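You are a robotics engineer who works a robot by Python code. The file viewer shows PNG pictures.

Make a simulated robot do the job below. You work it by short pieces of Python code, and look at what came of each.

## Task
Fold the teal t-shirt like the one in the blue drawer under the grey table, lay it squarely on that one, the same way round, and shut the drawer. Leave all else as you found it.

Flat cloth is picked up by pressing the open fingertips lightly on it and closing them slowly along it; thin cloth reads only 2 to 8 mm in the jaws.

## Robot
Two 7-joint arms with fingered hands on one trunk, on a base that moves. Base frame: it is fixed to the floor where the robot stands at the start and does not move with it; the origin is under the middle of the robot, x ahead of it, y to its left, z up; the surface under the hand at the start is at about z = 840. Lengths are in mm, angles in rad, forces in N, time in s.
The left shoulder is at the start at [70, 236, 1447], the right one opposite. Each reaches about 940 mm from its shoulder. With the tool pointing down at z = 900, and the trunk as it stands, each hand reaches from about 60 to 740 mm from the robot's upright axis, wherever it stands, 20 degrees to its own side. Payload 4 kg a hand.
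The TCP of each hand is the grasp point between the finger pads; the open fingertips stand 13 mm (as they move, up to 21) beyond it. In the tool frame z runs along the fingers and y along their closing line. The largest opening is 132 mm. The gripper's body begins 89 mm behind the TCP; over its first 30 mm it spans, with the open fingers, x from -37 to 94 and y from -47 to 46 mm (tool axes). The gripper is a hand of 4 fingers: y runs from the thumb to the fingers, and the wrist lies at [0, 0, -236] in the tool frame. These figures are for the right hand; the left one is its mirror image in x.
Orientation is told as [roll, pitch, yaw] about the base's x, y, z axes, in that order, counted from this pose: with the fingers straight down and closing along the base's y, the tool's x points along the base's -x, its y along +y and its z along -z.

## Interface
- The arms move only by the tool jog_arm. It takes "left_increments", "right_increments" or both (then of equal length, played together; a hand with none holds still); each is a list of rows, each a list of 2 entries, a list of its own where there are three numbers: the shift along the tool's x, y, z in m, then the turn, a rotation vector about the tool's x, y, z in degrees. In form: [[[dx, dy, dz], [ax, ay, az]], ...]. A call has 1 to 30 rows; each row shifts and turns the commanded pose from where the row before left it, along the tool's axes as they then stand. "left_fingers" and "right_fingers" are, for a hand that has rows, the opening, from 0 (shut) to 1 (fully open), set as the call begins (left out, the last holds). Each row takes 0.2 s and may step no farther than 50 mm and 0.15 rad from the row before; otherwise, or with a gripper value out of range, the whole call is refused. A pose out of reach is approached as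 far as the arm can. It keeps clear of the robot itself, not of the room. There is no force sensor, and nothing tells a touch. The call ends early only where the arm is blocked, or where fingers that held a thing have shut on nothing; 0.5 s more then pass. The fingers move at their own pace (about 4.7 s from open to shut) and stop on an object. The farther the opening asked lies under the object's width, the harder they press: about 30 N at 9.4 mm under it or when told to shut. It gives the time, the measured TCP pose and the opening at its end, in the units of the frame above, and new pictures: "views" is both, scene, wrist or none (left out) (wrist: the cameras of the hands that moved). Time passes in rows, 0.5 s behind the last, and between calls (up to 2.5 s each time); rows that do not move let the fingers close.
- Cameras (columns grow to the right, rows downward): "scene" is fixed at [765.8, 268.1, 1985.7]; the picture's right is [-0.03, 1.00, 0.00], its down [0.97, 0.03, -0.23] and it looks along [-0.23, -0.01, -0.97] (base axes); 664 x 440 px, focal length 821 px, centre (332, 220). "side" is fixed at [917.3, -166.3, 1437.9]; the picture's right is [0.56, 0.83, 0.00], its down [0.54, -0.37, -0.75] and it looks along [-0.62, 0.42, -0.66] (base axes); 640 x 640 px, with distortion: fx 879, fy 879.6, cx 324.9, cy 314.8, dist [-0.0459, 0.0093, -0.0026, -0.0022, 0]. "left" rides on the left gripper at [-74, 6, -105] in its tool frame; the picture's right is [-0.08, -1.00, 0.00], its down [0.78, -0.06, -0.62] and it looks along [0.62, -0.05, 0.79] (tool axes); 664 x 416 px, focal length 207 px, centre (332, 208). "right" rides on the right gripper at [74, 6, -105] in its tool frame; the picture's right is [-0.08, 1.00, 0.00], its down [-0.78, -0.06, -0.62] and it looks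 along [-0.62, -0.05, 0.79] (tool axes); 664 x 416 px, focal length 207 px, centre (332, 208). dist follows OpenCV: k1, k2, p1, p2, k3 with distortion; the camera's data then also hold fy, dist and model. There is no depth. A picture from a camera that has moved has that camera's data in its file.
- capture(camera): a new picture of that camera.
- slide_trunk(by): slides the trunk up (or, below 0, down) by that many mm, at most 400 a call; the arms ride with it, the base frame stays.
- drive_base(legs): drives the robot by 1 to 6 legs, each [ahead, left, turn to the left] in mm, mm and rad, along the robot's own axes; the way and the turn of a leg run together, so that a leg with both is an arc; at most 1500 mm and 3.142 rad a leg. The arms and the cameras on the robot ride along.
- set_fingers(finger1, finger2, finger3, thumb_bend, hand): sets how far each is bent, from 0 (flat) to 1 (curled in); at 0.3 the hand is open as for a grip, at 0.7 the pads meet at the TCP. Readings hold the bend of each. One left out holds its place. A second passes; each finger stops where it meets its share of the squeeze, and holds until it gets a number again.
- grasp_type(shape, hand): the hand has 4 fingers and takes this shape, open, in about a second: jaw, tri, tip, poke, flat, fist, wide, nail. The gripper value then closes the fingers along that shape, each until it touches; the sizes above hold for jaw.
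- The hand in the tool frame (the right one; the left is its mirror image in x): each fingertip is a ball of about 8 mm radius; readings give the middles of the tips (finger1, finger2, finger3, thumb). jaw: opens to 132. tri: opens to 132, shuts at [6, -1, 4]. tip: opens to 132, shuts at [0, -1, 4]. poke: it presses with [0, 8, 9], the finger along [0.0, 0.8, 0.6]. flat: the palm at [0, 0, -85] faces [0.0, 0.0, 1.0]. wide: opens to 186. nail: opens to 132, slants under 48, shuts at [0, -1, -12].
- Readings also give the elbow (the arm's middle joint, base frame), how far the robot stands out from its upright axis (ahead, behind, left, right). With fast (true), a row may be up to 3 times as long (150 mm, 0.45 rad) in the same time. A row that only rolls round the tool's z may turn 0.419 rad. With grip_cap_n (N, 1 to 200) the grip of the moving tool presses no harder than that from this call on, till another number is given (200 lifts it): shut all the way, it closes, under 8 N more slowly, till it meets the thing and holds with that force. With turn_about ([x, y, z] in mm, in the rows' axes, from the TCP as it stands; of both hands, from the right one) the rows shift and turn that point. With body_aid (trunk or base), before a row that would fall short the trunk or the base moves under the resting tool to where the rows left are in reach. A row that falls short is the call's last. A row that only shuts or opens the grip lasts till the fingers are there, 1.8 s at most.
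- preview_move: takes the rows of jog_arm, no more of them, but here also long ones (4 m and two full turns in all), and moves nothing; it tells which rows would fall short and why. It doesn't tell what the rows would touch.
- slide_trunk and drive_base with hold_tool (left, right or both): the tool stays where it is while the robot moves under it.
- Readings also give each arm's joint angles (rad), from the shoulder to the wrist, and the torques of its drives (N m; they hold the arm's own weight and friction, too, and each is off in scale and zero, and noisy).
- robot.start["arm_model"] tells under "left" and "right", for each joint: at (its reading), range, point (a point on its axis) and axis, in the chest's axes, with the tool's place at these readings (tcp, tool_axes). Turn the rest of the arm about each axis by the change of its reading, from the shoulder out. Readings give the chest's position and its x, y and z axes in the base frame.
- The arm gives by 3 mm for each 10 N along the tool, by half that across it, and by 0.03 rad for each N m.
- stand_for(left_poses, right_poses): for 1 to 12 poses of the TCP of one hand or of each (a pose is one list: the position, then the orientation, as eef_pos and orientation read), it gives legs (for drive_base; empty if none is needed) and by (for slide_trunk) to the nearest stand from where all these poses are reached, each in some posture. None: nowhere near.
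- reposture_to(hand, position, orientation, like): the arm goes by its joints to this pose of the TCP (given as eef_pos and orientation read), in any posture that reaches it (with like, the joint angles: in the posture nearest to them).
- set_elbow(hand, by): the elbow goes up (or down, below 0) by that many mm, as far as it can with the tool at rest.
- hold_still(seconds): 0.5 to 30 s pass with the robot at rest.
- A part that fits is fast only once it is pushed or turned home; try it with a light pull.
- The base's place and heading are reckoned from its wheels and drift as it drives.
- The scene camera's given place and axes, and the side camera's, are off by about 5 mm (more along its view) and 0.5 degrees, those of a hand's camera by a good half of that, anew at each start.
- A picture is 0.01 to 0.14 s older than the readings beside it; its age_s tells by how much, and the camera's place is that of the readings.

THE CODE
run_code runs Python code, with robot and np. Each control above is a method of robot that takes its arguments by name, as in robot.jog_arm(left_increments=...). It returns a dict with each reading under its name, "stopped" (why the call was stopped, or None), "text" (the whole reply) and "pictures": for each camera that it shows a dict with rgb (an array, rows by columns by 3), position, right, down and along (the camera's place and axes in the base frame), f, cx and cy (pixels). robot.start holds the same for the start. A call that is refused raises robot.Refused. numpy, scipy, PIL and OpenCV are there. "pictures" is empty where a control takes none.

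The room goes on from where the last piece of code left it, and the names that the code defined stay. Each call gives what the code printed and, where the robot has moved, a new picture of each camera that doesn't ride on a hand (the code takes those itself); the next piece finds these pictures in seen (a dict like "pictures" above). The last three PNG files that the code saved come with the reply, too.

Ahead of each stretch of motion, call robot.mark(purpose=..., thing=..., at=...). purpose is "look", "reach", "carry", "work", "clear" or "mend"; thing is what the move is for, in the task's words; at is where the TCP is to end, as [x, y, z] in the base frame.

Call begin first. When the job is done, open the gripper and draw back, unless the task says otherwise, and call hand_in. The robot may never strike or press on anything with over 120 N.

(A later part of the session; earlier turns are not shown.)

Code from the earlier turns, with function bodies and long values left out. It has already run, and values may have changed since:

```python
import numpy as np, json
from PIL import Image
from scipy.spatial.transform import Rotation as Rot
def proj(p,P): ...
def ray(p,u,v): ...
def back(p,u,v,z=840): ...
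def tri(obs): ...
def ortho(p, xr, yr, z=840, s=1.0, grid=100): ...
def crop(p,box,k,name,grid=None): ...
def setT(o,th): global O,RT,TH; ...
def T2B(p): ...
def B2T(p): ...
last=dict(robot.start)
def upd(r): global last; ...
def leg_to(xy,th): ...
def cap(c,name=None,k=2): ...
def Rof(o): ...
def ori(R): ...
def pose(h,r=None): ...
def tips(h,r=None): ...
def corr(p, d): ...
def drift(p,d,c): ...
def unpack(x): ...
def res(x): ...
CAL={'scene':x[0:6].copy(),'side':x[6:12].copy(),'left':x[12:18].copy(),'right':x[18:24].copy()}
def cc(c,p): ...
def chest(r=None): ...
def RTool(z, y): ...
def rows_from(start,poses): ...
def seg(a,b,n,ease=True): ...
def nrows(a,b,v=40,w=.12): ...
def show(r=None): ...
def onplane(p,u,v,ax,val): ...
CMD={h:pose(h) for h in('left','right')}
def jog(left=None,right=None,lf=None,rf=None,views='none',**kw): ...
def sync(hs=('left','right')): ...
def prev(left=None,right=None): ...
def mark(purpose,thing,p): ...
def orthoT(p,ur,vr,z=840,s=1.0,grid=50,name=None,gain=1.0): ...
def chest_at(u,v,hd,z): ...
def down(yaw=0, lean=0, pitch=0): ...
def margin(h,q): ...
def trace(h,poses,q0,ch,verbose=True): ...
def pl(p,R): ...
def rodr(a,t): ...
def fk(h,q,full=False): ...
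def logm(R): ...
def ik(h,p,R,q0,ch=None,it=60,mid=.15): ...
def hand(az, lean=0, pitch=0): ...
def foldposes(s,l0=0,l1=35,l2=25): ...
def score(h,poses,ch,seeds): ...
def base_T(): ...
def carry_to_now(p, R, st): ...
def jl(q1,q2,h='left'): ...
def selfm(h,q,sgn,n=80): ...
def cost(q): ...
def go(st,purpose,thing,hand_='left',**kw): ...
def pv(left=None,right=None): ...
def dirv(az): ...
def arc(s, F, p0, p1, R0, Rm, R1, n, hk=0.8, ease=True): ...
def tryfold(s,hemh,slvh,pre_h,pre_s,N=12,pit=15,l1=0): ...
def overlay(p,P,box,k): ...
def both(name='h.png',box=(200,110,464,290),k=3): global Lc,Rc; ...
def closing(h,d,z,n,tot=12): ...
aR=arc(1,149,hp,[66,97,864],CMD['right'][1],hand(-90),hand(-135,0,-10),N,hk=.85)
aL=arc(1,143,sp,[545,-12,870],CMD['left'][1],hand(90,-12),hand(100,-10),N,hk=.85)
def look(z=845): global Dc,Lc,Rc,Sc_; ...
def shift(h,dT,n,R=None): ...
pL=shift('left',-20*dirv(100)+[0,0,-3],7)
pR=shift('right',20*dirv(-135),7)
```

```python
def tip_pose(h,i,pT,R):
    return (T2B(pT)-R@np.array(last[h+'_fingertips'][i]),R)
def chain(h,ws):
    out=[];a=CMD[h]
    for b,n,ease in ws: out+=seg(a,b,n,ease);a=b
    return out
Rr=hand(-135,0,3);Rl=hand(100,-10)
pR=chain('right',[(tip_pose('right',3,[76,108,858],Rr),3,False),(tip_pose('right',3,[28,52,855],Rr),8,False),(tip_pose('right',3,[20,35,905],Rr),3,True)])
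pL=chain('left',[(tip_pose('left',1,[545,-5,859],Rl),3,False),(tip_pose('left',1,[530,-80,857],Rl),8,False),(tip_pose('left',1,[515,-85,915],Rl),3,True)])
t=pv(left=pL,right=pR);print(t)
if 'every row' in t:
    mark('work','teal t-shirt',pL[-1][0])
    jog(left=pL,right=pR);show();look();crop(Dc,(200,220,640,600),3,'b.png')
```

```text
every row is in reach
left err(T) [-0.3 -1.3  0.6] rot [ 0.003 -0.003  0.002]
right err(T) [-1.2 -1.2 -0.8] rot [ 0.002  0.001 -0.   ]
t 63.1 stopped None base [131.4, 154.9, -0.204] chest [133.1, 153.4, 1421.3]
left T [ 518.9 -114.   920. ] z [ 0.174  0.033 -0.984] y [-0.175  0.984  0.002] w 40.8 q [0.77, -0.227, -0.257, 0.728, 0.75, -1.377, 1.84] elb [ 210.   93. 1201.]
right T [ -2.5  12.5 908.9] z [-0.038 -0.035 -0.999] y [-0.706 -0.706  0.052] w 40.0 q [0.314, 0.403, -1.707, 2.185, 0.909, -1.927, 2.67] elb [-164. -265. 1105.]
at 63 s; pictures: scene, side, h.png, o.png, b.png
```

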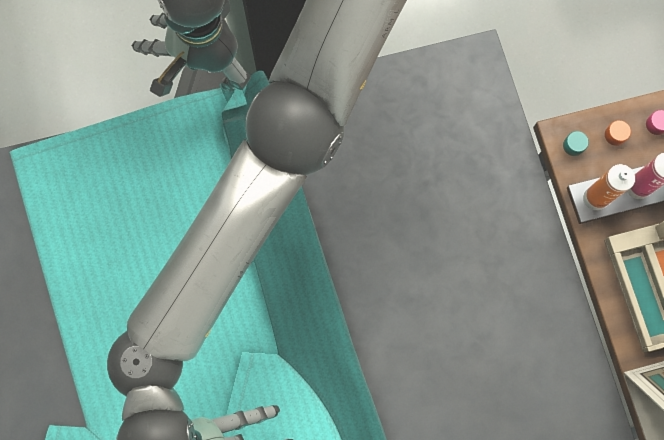

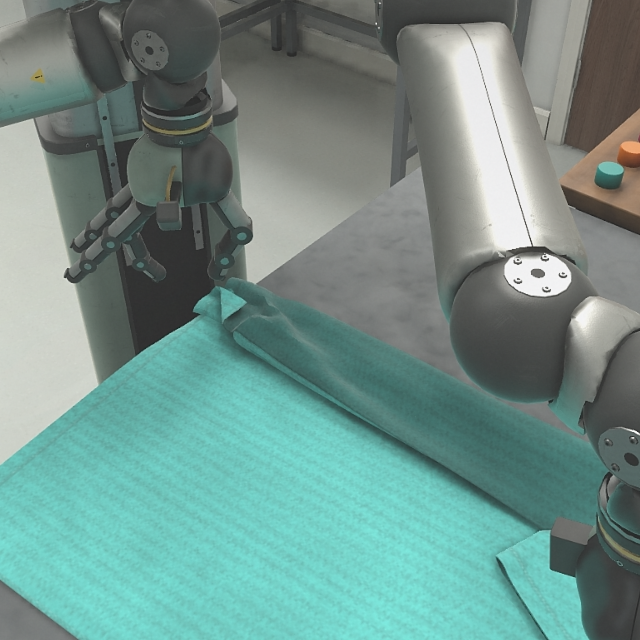

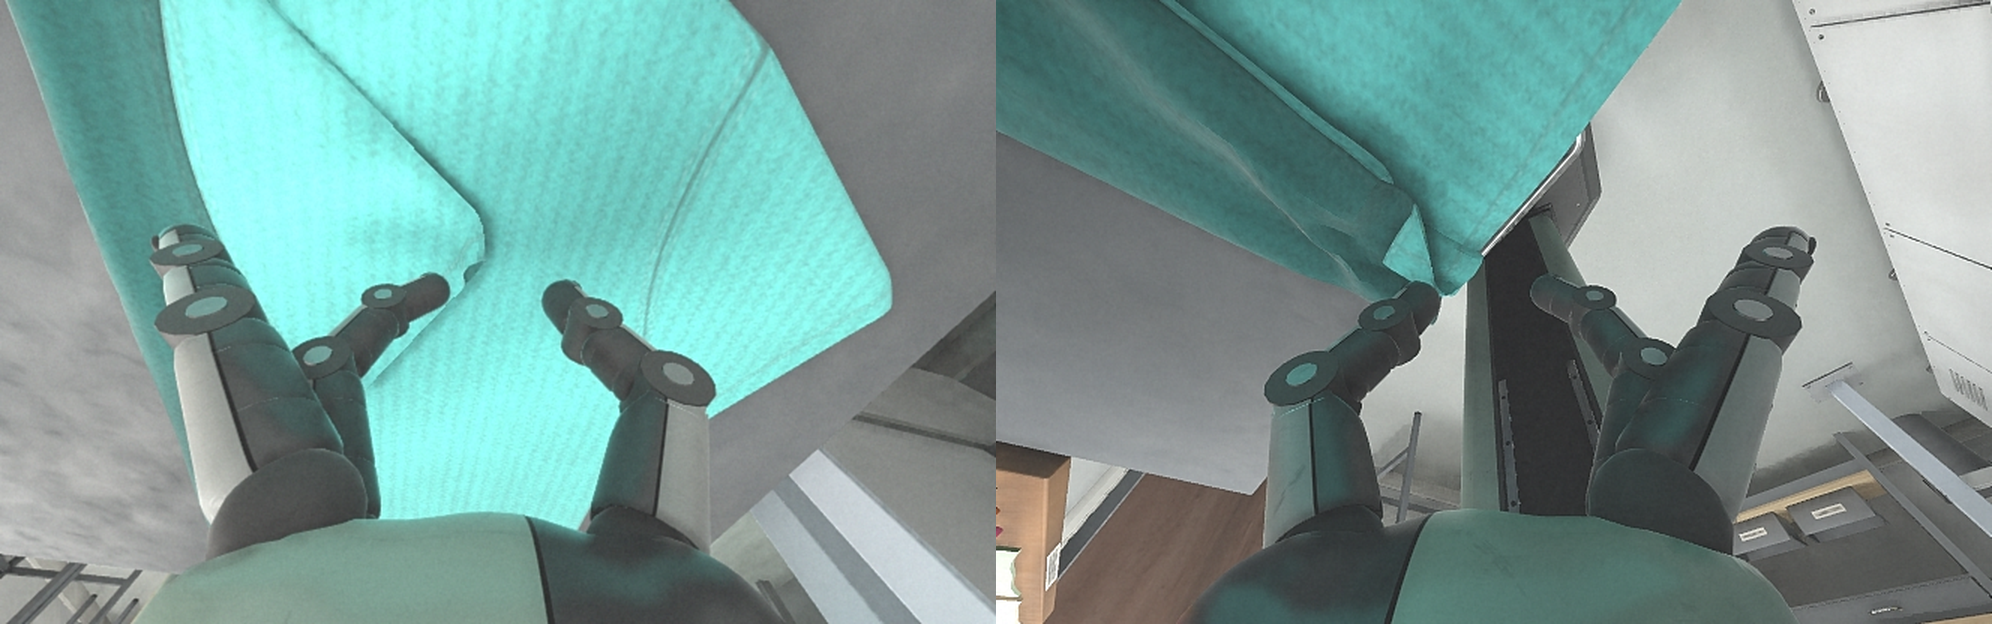

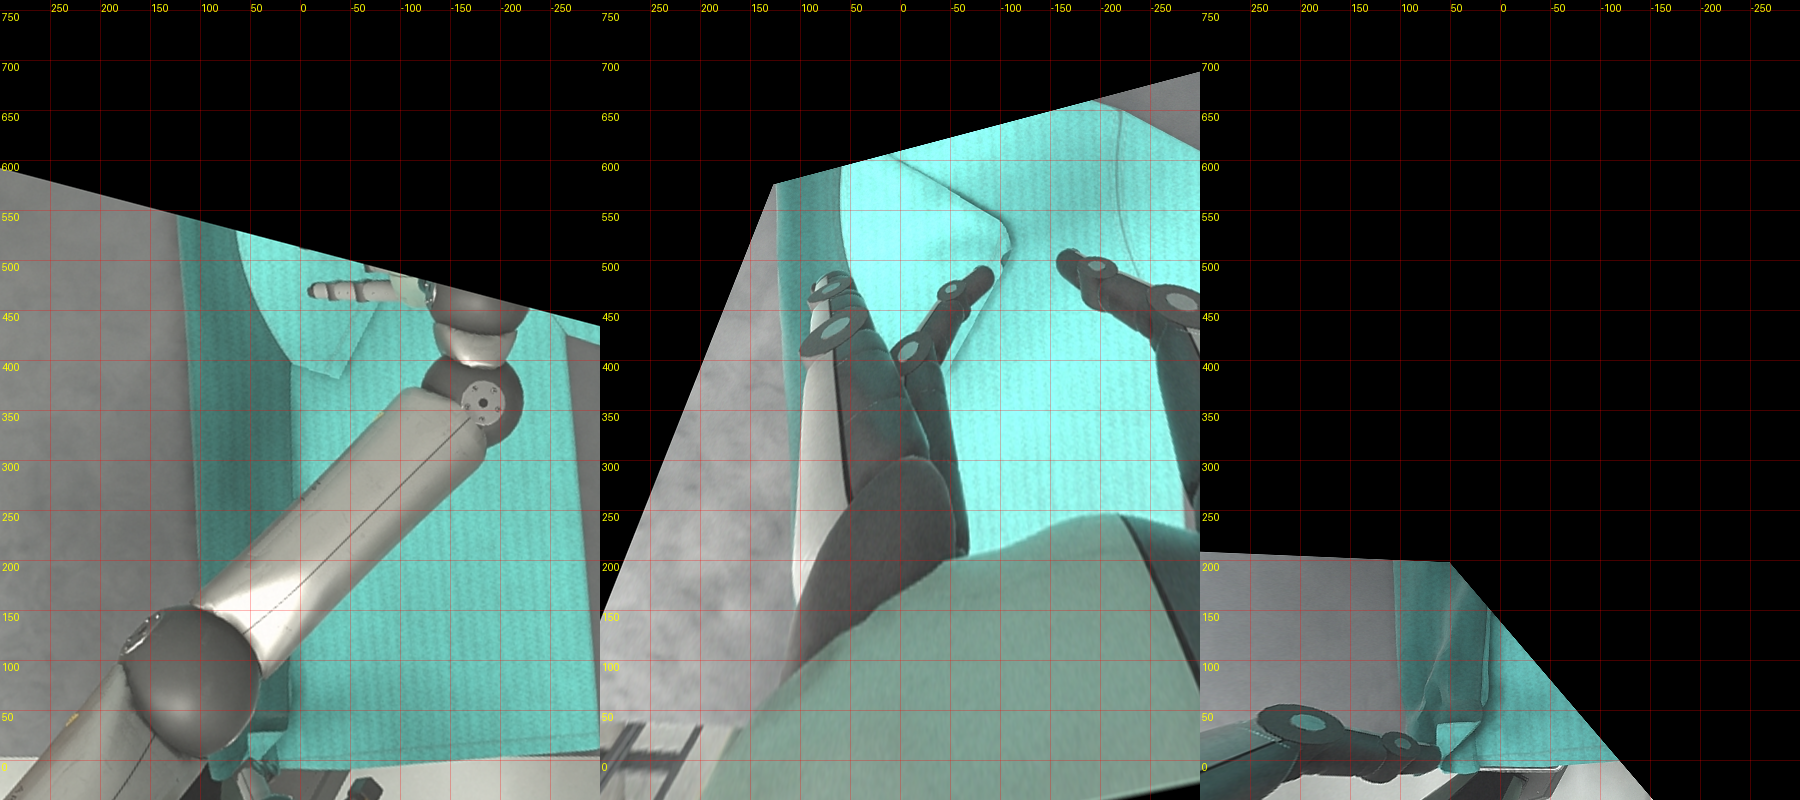

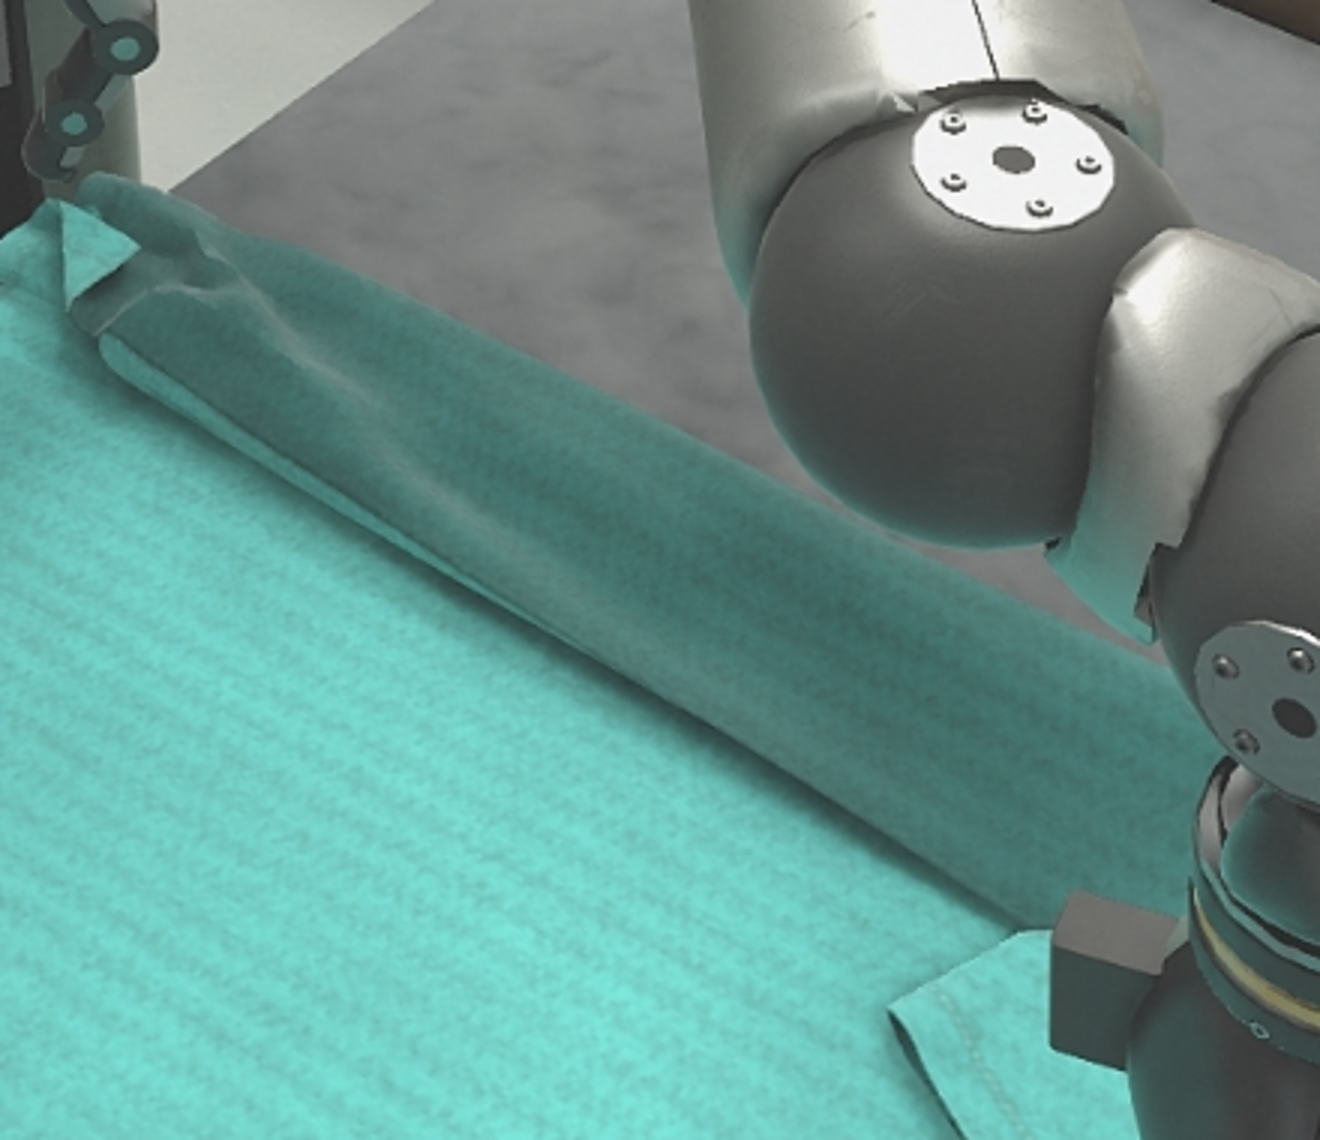

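```python
ST2=(-155,-130,.5)
go(ST2,'reach','teal t-shirt','right')
look();orthoT(Sc_,(-60,600),(-450,300),z=845,s=.6,name='b.png')
```

```text
[-10.301109607732908, -257.0244071652447, 0.996]
t 66.2 stopped None base [192.7, -86.9, 0.784] chest [196.0, -86.7, 1421.3]
left T [404.3 292.4 919.8] z [ 0.068  0.161 -0.985] y [-0.918  0.397  0.002] w 40.8 q [0.77, -0.227, -0.257, 0.728, 0.75, -1.377, 1.84] elb [  61.  149. 1201.]
right T [ 10.4 -71.7 909.4] z [ 0.01  -0.053 -0.999] y [ 0.197 -0.979  0.054] w 40.0 q [0.314, 0.403, -1.709, 2.187, 0.908, -1.929, 2.672] elb [ 154. -360. 1105.]
(np.float64(-156.5138519765428), np.float64(-132.66014525645915), 0.49200000000000005)
at 66 s; pictures: scene, side, h.png, o.png, b.png
```

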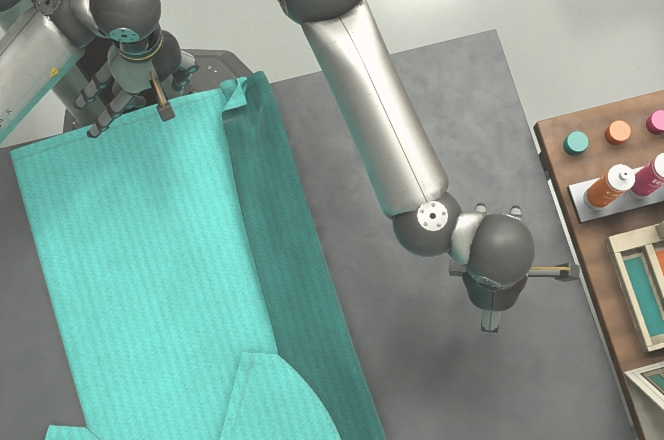

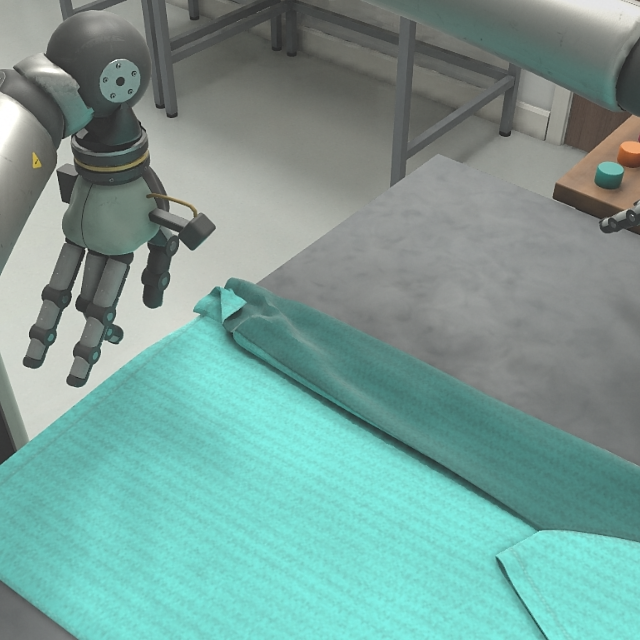

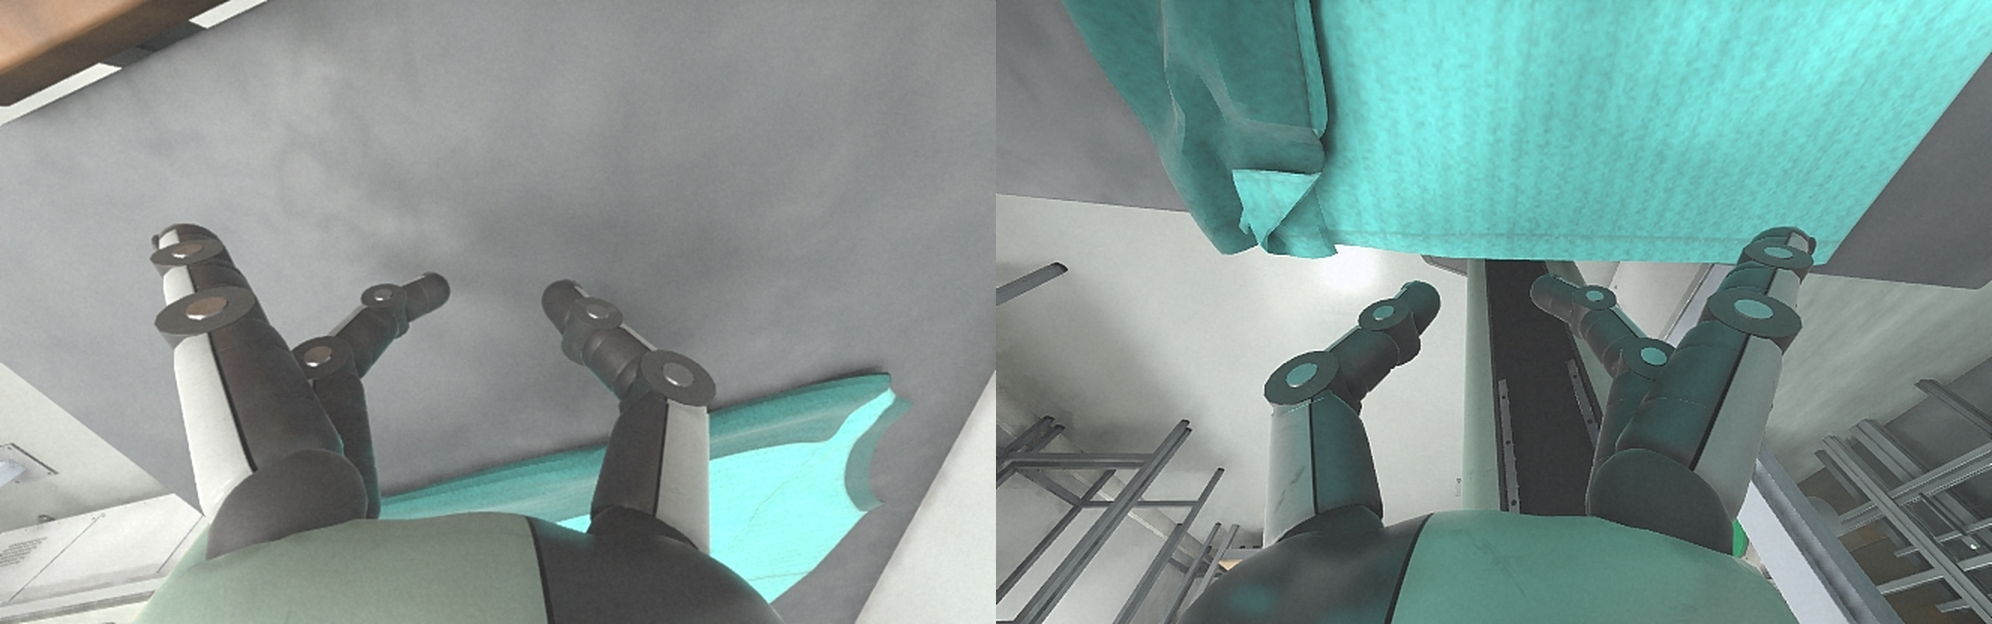

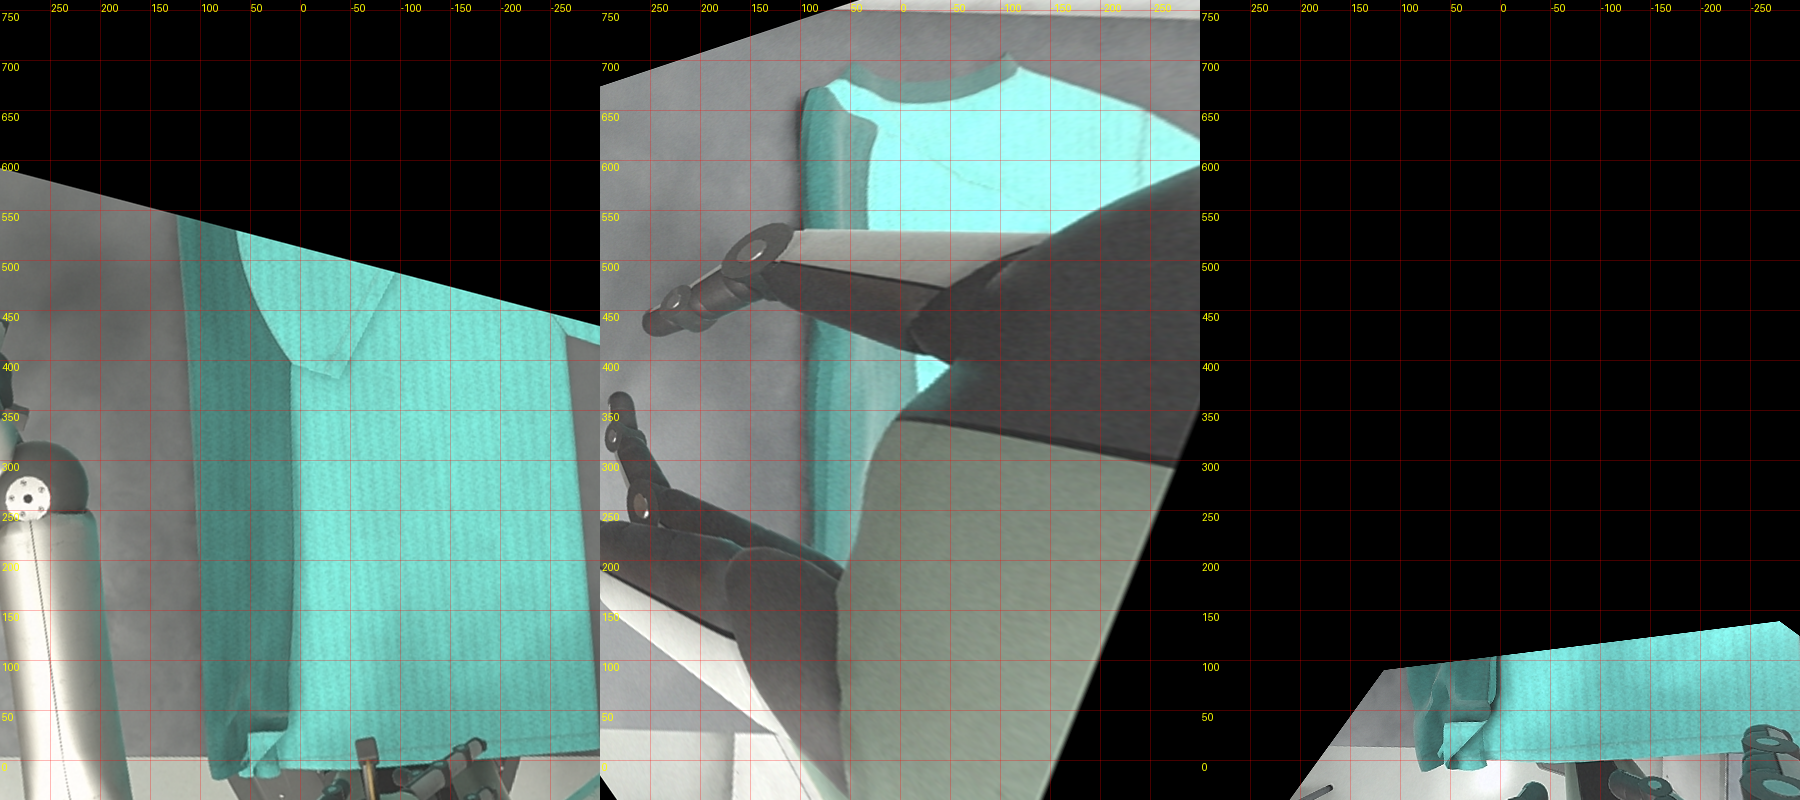

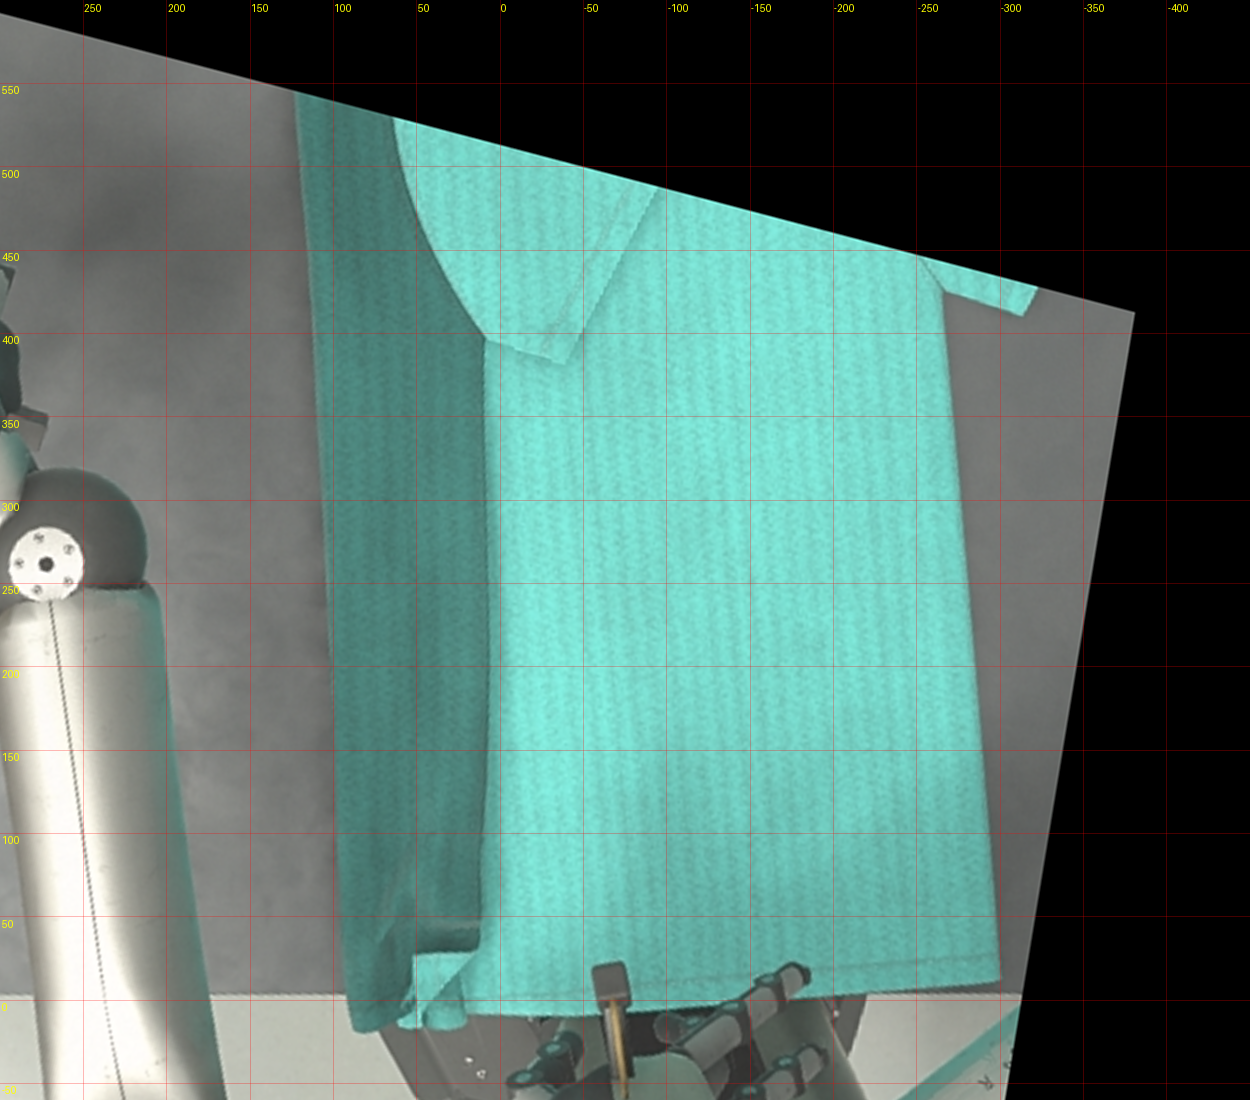

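```python
crop(Rc,(90,50,270,200),7,'a.png',10);crop(Dc,(180,265,320,385),9,'b.png',10);crop(Sc_,(200,55,300,145),10,'c.png',10)
```

```text
at 66 s; pictures: a.png, b.png, c.png
```

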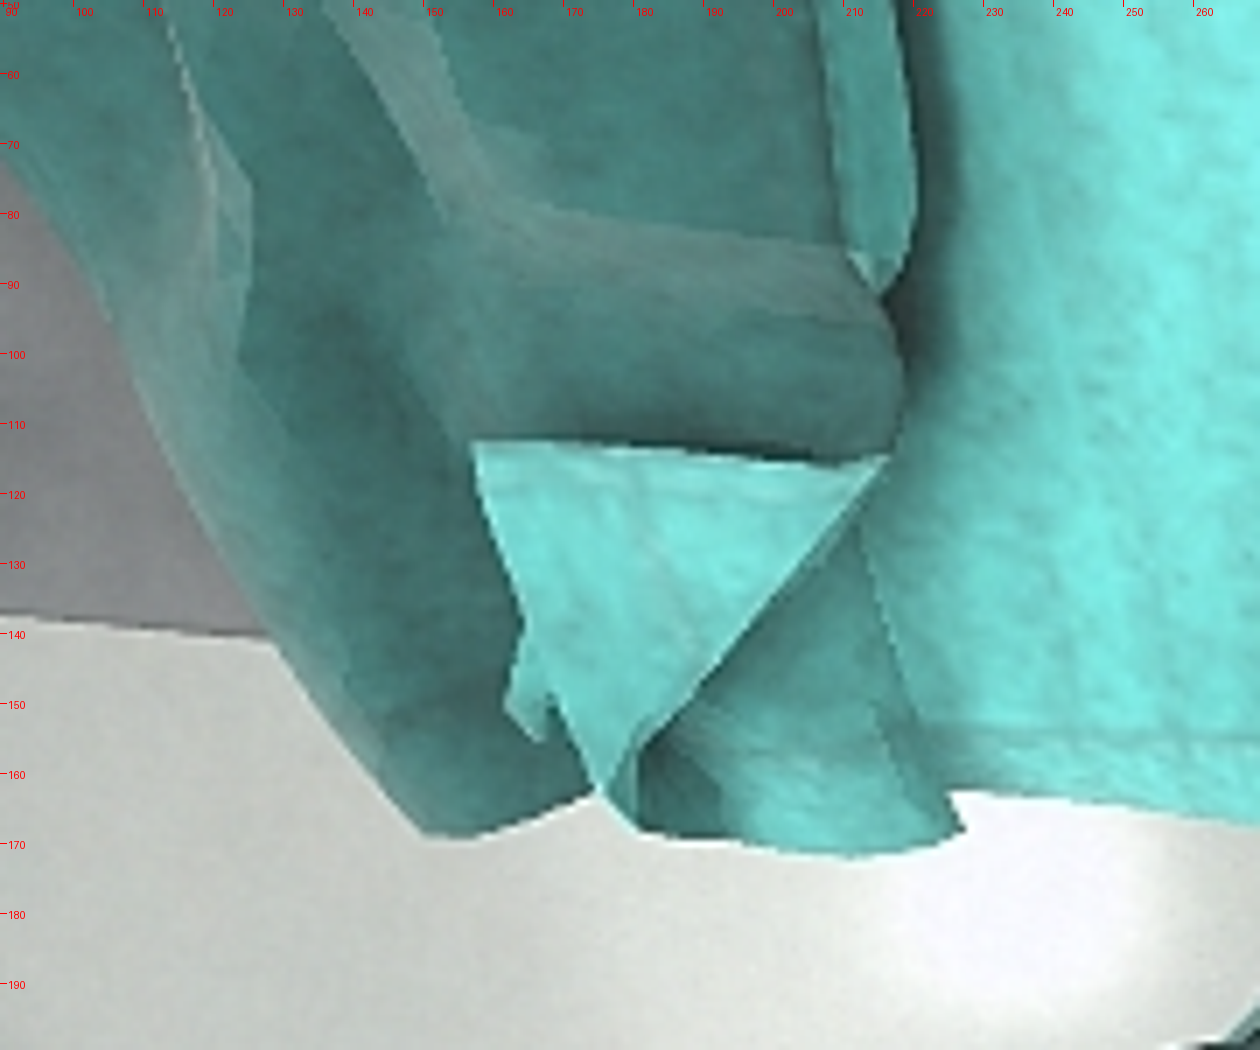

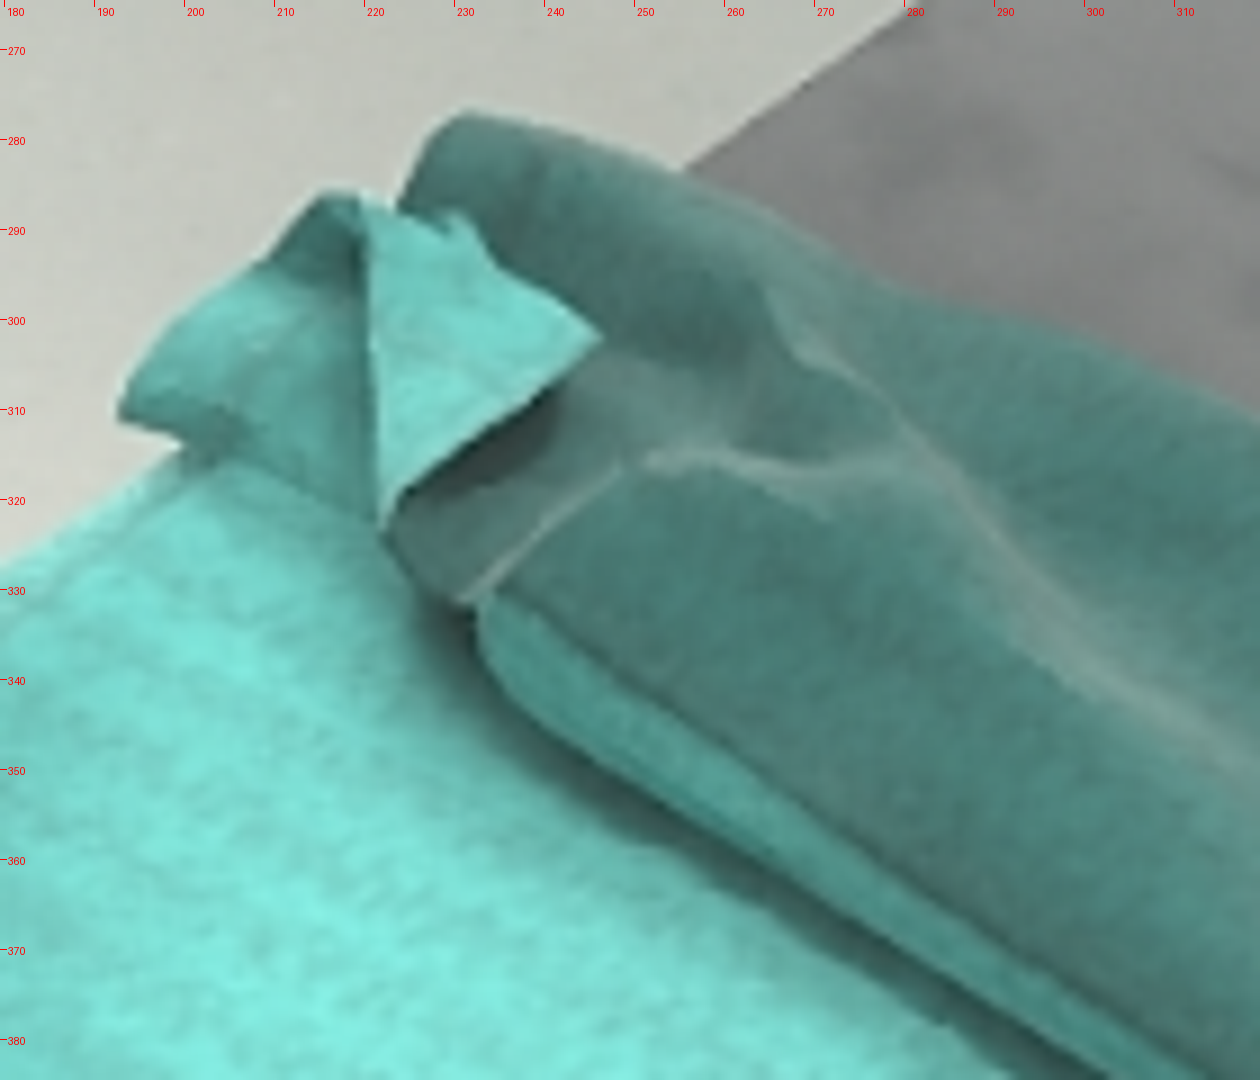

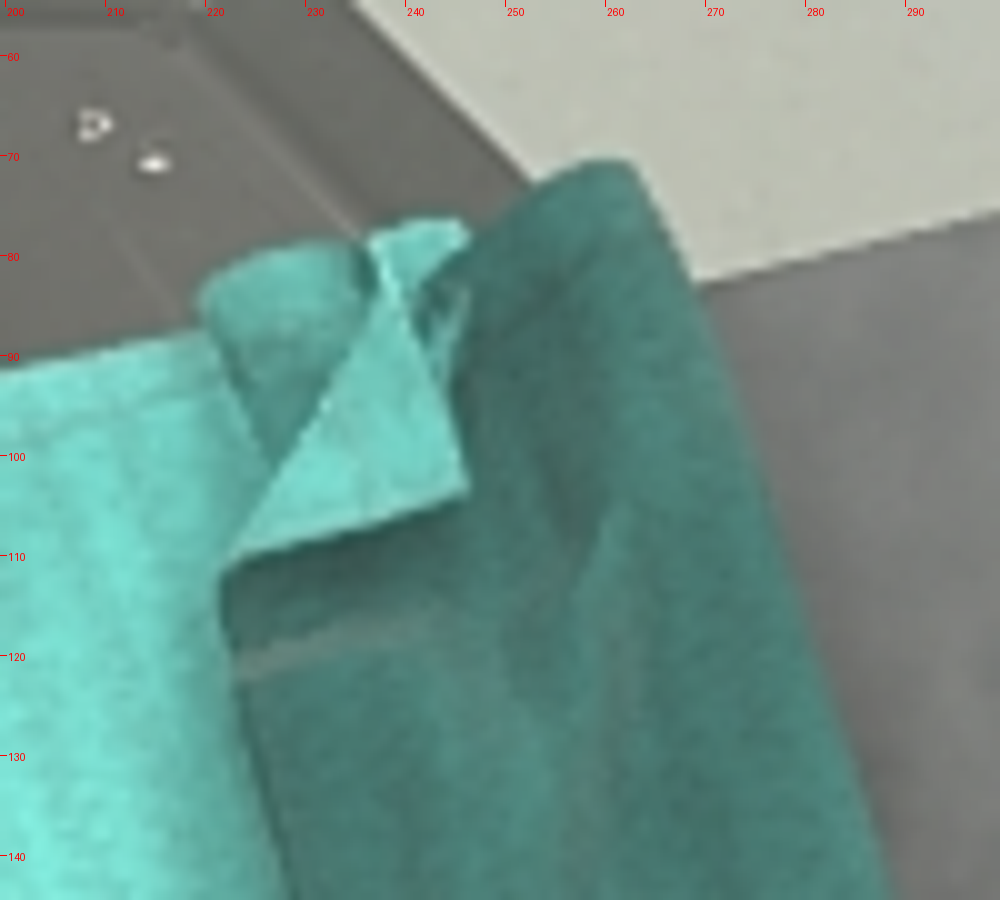

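```python
for nm,o in dict(tip=[(Dc,246.5,302),(Sc_,246.5,103.5)],c1=[(Dc,222,323),(Sc_,222,110.5)],c2=[(Dc,219.5,287),(Sc_,236.5,78)],cone=[(Dc,192.5,310),(Sc_,219.3,84)],step=[(Dc,231,331.5),(Sc_,222.5,121.5)],cufflow=[(Dc,497,555),(Sc_,241,352)],armpit=[(Dc,539,530),(Sc_,277,354)]).items():
    X,e=tri(o);print(nm,B2T(X),np.round(e,1))
print('tip R',B2T(tri([(Rc,157,112.5),(Sc_,246.5,103.5)])[0]))
W=Image.new('RGB',(1600,1100))
W.paste(overlay(Sc_,tips('right'),(60,30,220,150),5),(0,0));W.paste(overlay(Dc,tips('right'),(10,270,180,400),4),(800,0))
W.paste(overlay(Sc_,tips('left'),(440,190,560,345),3),(0,610));W.paste(overlay(Dc,tips('left'),(560,180,640,260),5),(800,610))
W.save('a.png')
print(B2T(tips('right')),B2T(tips('left')))
```

```text
tip [ 32.346  52.217 860.465] [0.9 0.9]
c1 [ 33.501  15.032 858.413] [0.6 0.6]
c2 [ -6.014  48.612 863.732] [2.2 2.2]
cone [-14.376  19.979 845.289] [1. 1.]
step [ 49.899  11.636 858.691] [1.2 1.2]
cufflow [382.162 -38.883 853.544] [0.5 0.5]
armpit [395.605   7.892 845.865] [1.6 1.6]
tip R [ 35.206  51.994 853.121]
[[  53.086 -166.198  926.255]
 [  15.245  -99.406  906.613]
 [   8.298 -176.293  927.059]
 [   5.522  -44.012  903.673]] [[318.089 352.477 936.111]
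 [379.707 303.861 915.012]
 [299.636 311.14  927.352]
 [432.714 280.803 917.215]]
at 66 s; pictures: a.png
```

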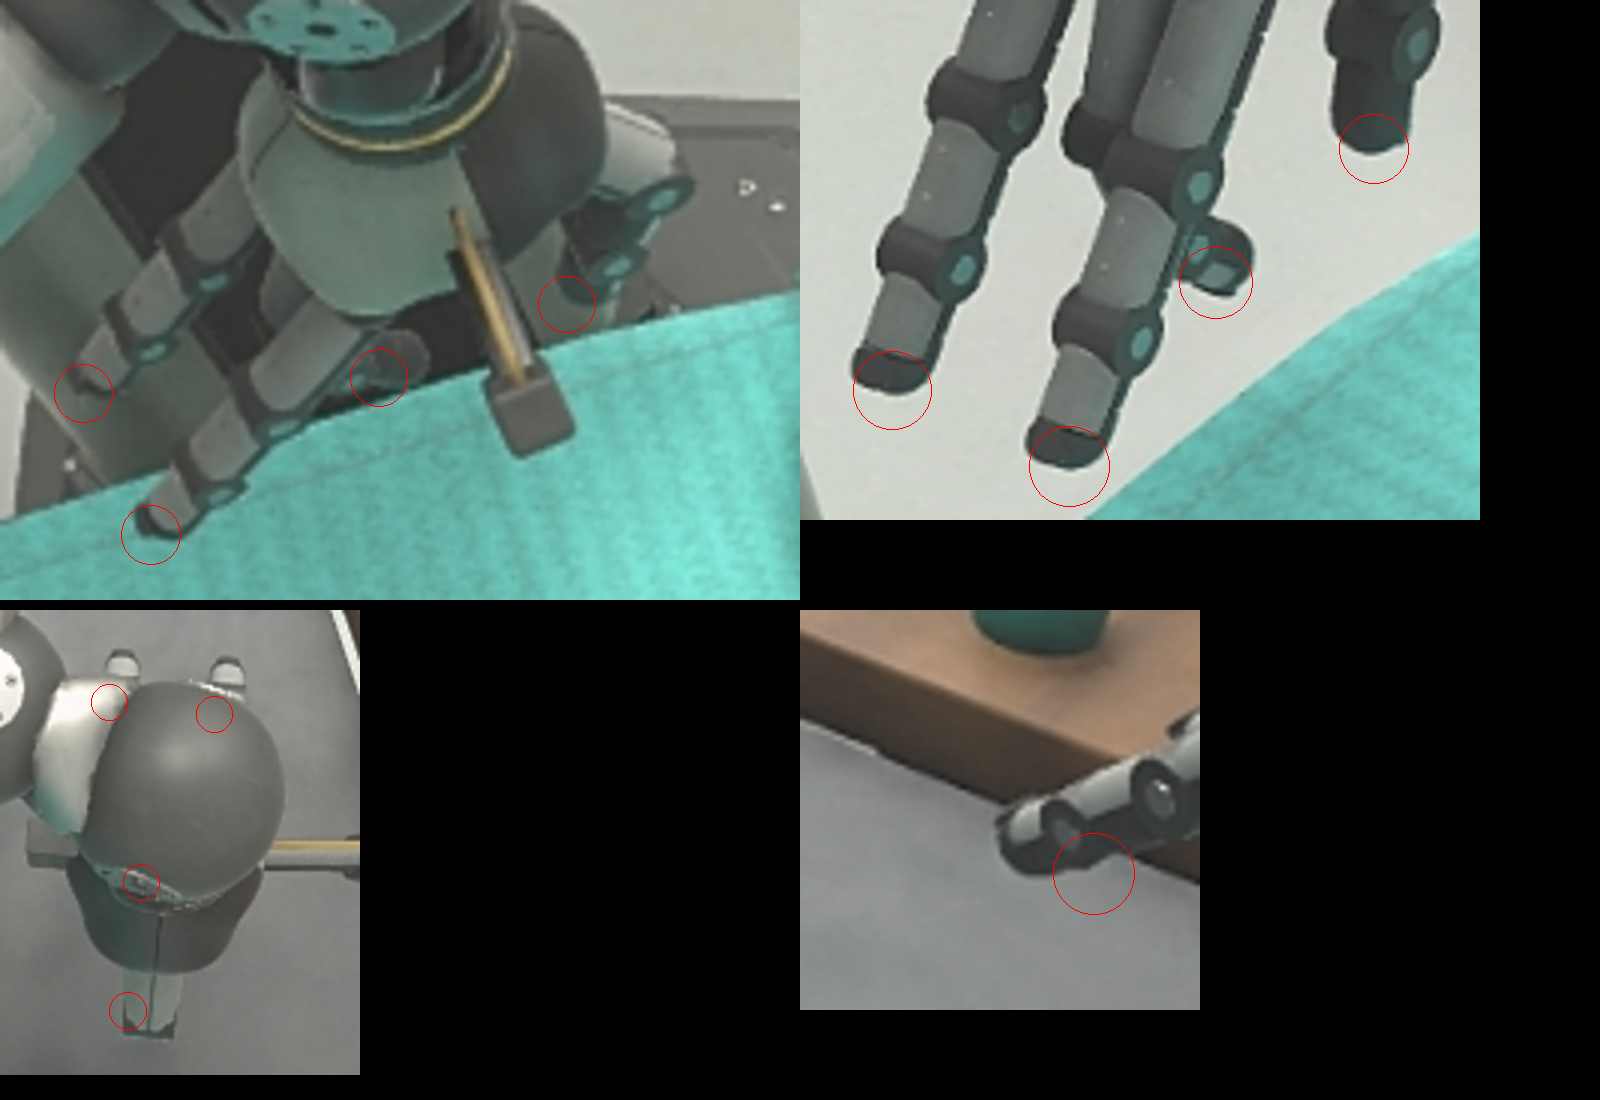

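```python
O_W=np.array([304.4,85.2,0]);TH_W=0.292;RT_W=Rot.from_euler('z',TH_W).as_matrix()
DR=dict(R=np.eye(3),t=np.zeros(3))   # world = R@told+t
def set_drift(R,t):
    DR['R']=R;DR['t']=t;th=np.arctan2(R[1,0],R[0,0]);setT(R.T@(O_W-t),TH_W-th)
def add_drift(atT,dT,dth):
    # the point told at atT (present table frame) truly lies at atT+dT, with a turn dth about it
    c=T2B([atT[0],atT[1],0]);d=RT@np.array([dT[0],dT[1],0.]);Rz=Rot.from_euler('z',dth).as_matrix()
    set_drift(DR['R']@Rz,DR['R']@(c+d-Rz@c)+DR['t'])
def cc(c,p):
    q=corr(p,CAL[c])
    if c in('scene','side'):
        q['position']=DR['R'].T@(q['position']-DR['t'])
        for k in('right','down','along'):q[k]=DR['R'].T@q[k]
    return q
add_drift([10,-70],[-6,4],.014);show();print(base_T())
gR=(T2B([544,-344,875]),hand(-75.5));gL=(T2B([23,43,890]),hand(135,12))
print(RT.T@gL[1][:,2])
n=16
pR=seg(CMD['right'],gR,n);pL=seg(CMD['left'],gL,n)
t=pv(left=pL,right=pR);print(t)
if 'every row' in t:
    mark('mend','teal t-shirt',gL[0])
    jog(left=pL,right=pR,lf=.25,rf=.33);show();look();both('b.png')
```

```text
t 66.2 stopped None base [192.7, -86.9, 0.784] chest [196.0, -86.7, 1421.3]
left T [393.2 301.9 919.8] z [ 0.065  0.162 -0.985] y [-0.923  0.384  0.002] w 40.8 q [0.77, -0.227, -0.257, 0.728, 0.75, -1.377, 1.84] elb [  52.  154. 1201.]
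right T [  4.4 -67.7 909.4] z [ 0.01  -0.053 -0.999] y [ 0.211 -0.976  0.054] w 40.0 q [0.314, 0.403, -1.709, 2.187, 0.908, -1.929, 2.672] elb [ 152. -354. 1105.]
(np.float64(-161.6203205082824), np.float64(-130.9851224386043), np.float64(0.506))
[-0.147 -0.147 -0.978]
every row is in reach
left err(T) [ 0.4 -0.3 -0.5] rot [ 0.002 -0.002  0.002]
right err(T) [-0.2  0.4 -0.4] rot [0.002 0.001 0.005]
t 70.4 stopped None base [192.7, -87.0, 0.784] chest [196.6, -88.6, 1421.3]
left T [ 23.4  42.7 889.5] z [-0.144 -0.145 -0.979] y [-0.708  0.706 -0.   ] w 32.4 q [-0.042, 0.34, -1.002, 2.065, 0.993, -1.984, 1.923] elb [-256.  187. 1085.]
right T [ 543.8 -343.6  874.6] z [-0.001  0.002 -1.   ] y [ 0.255 -0.967 -0.002] w 43.2 q [0.445, 0.232, 0.377, 1.107, 0.873, -1.618, 0.503] elb [ 206. -305. 1131.]
at 70 s; pictures: scene, side, h.png, o.png, b.png
```

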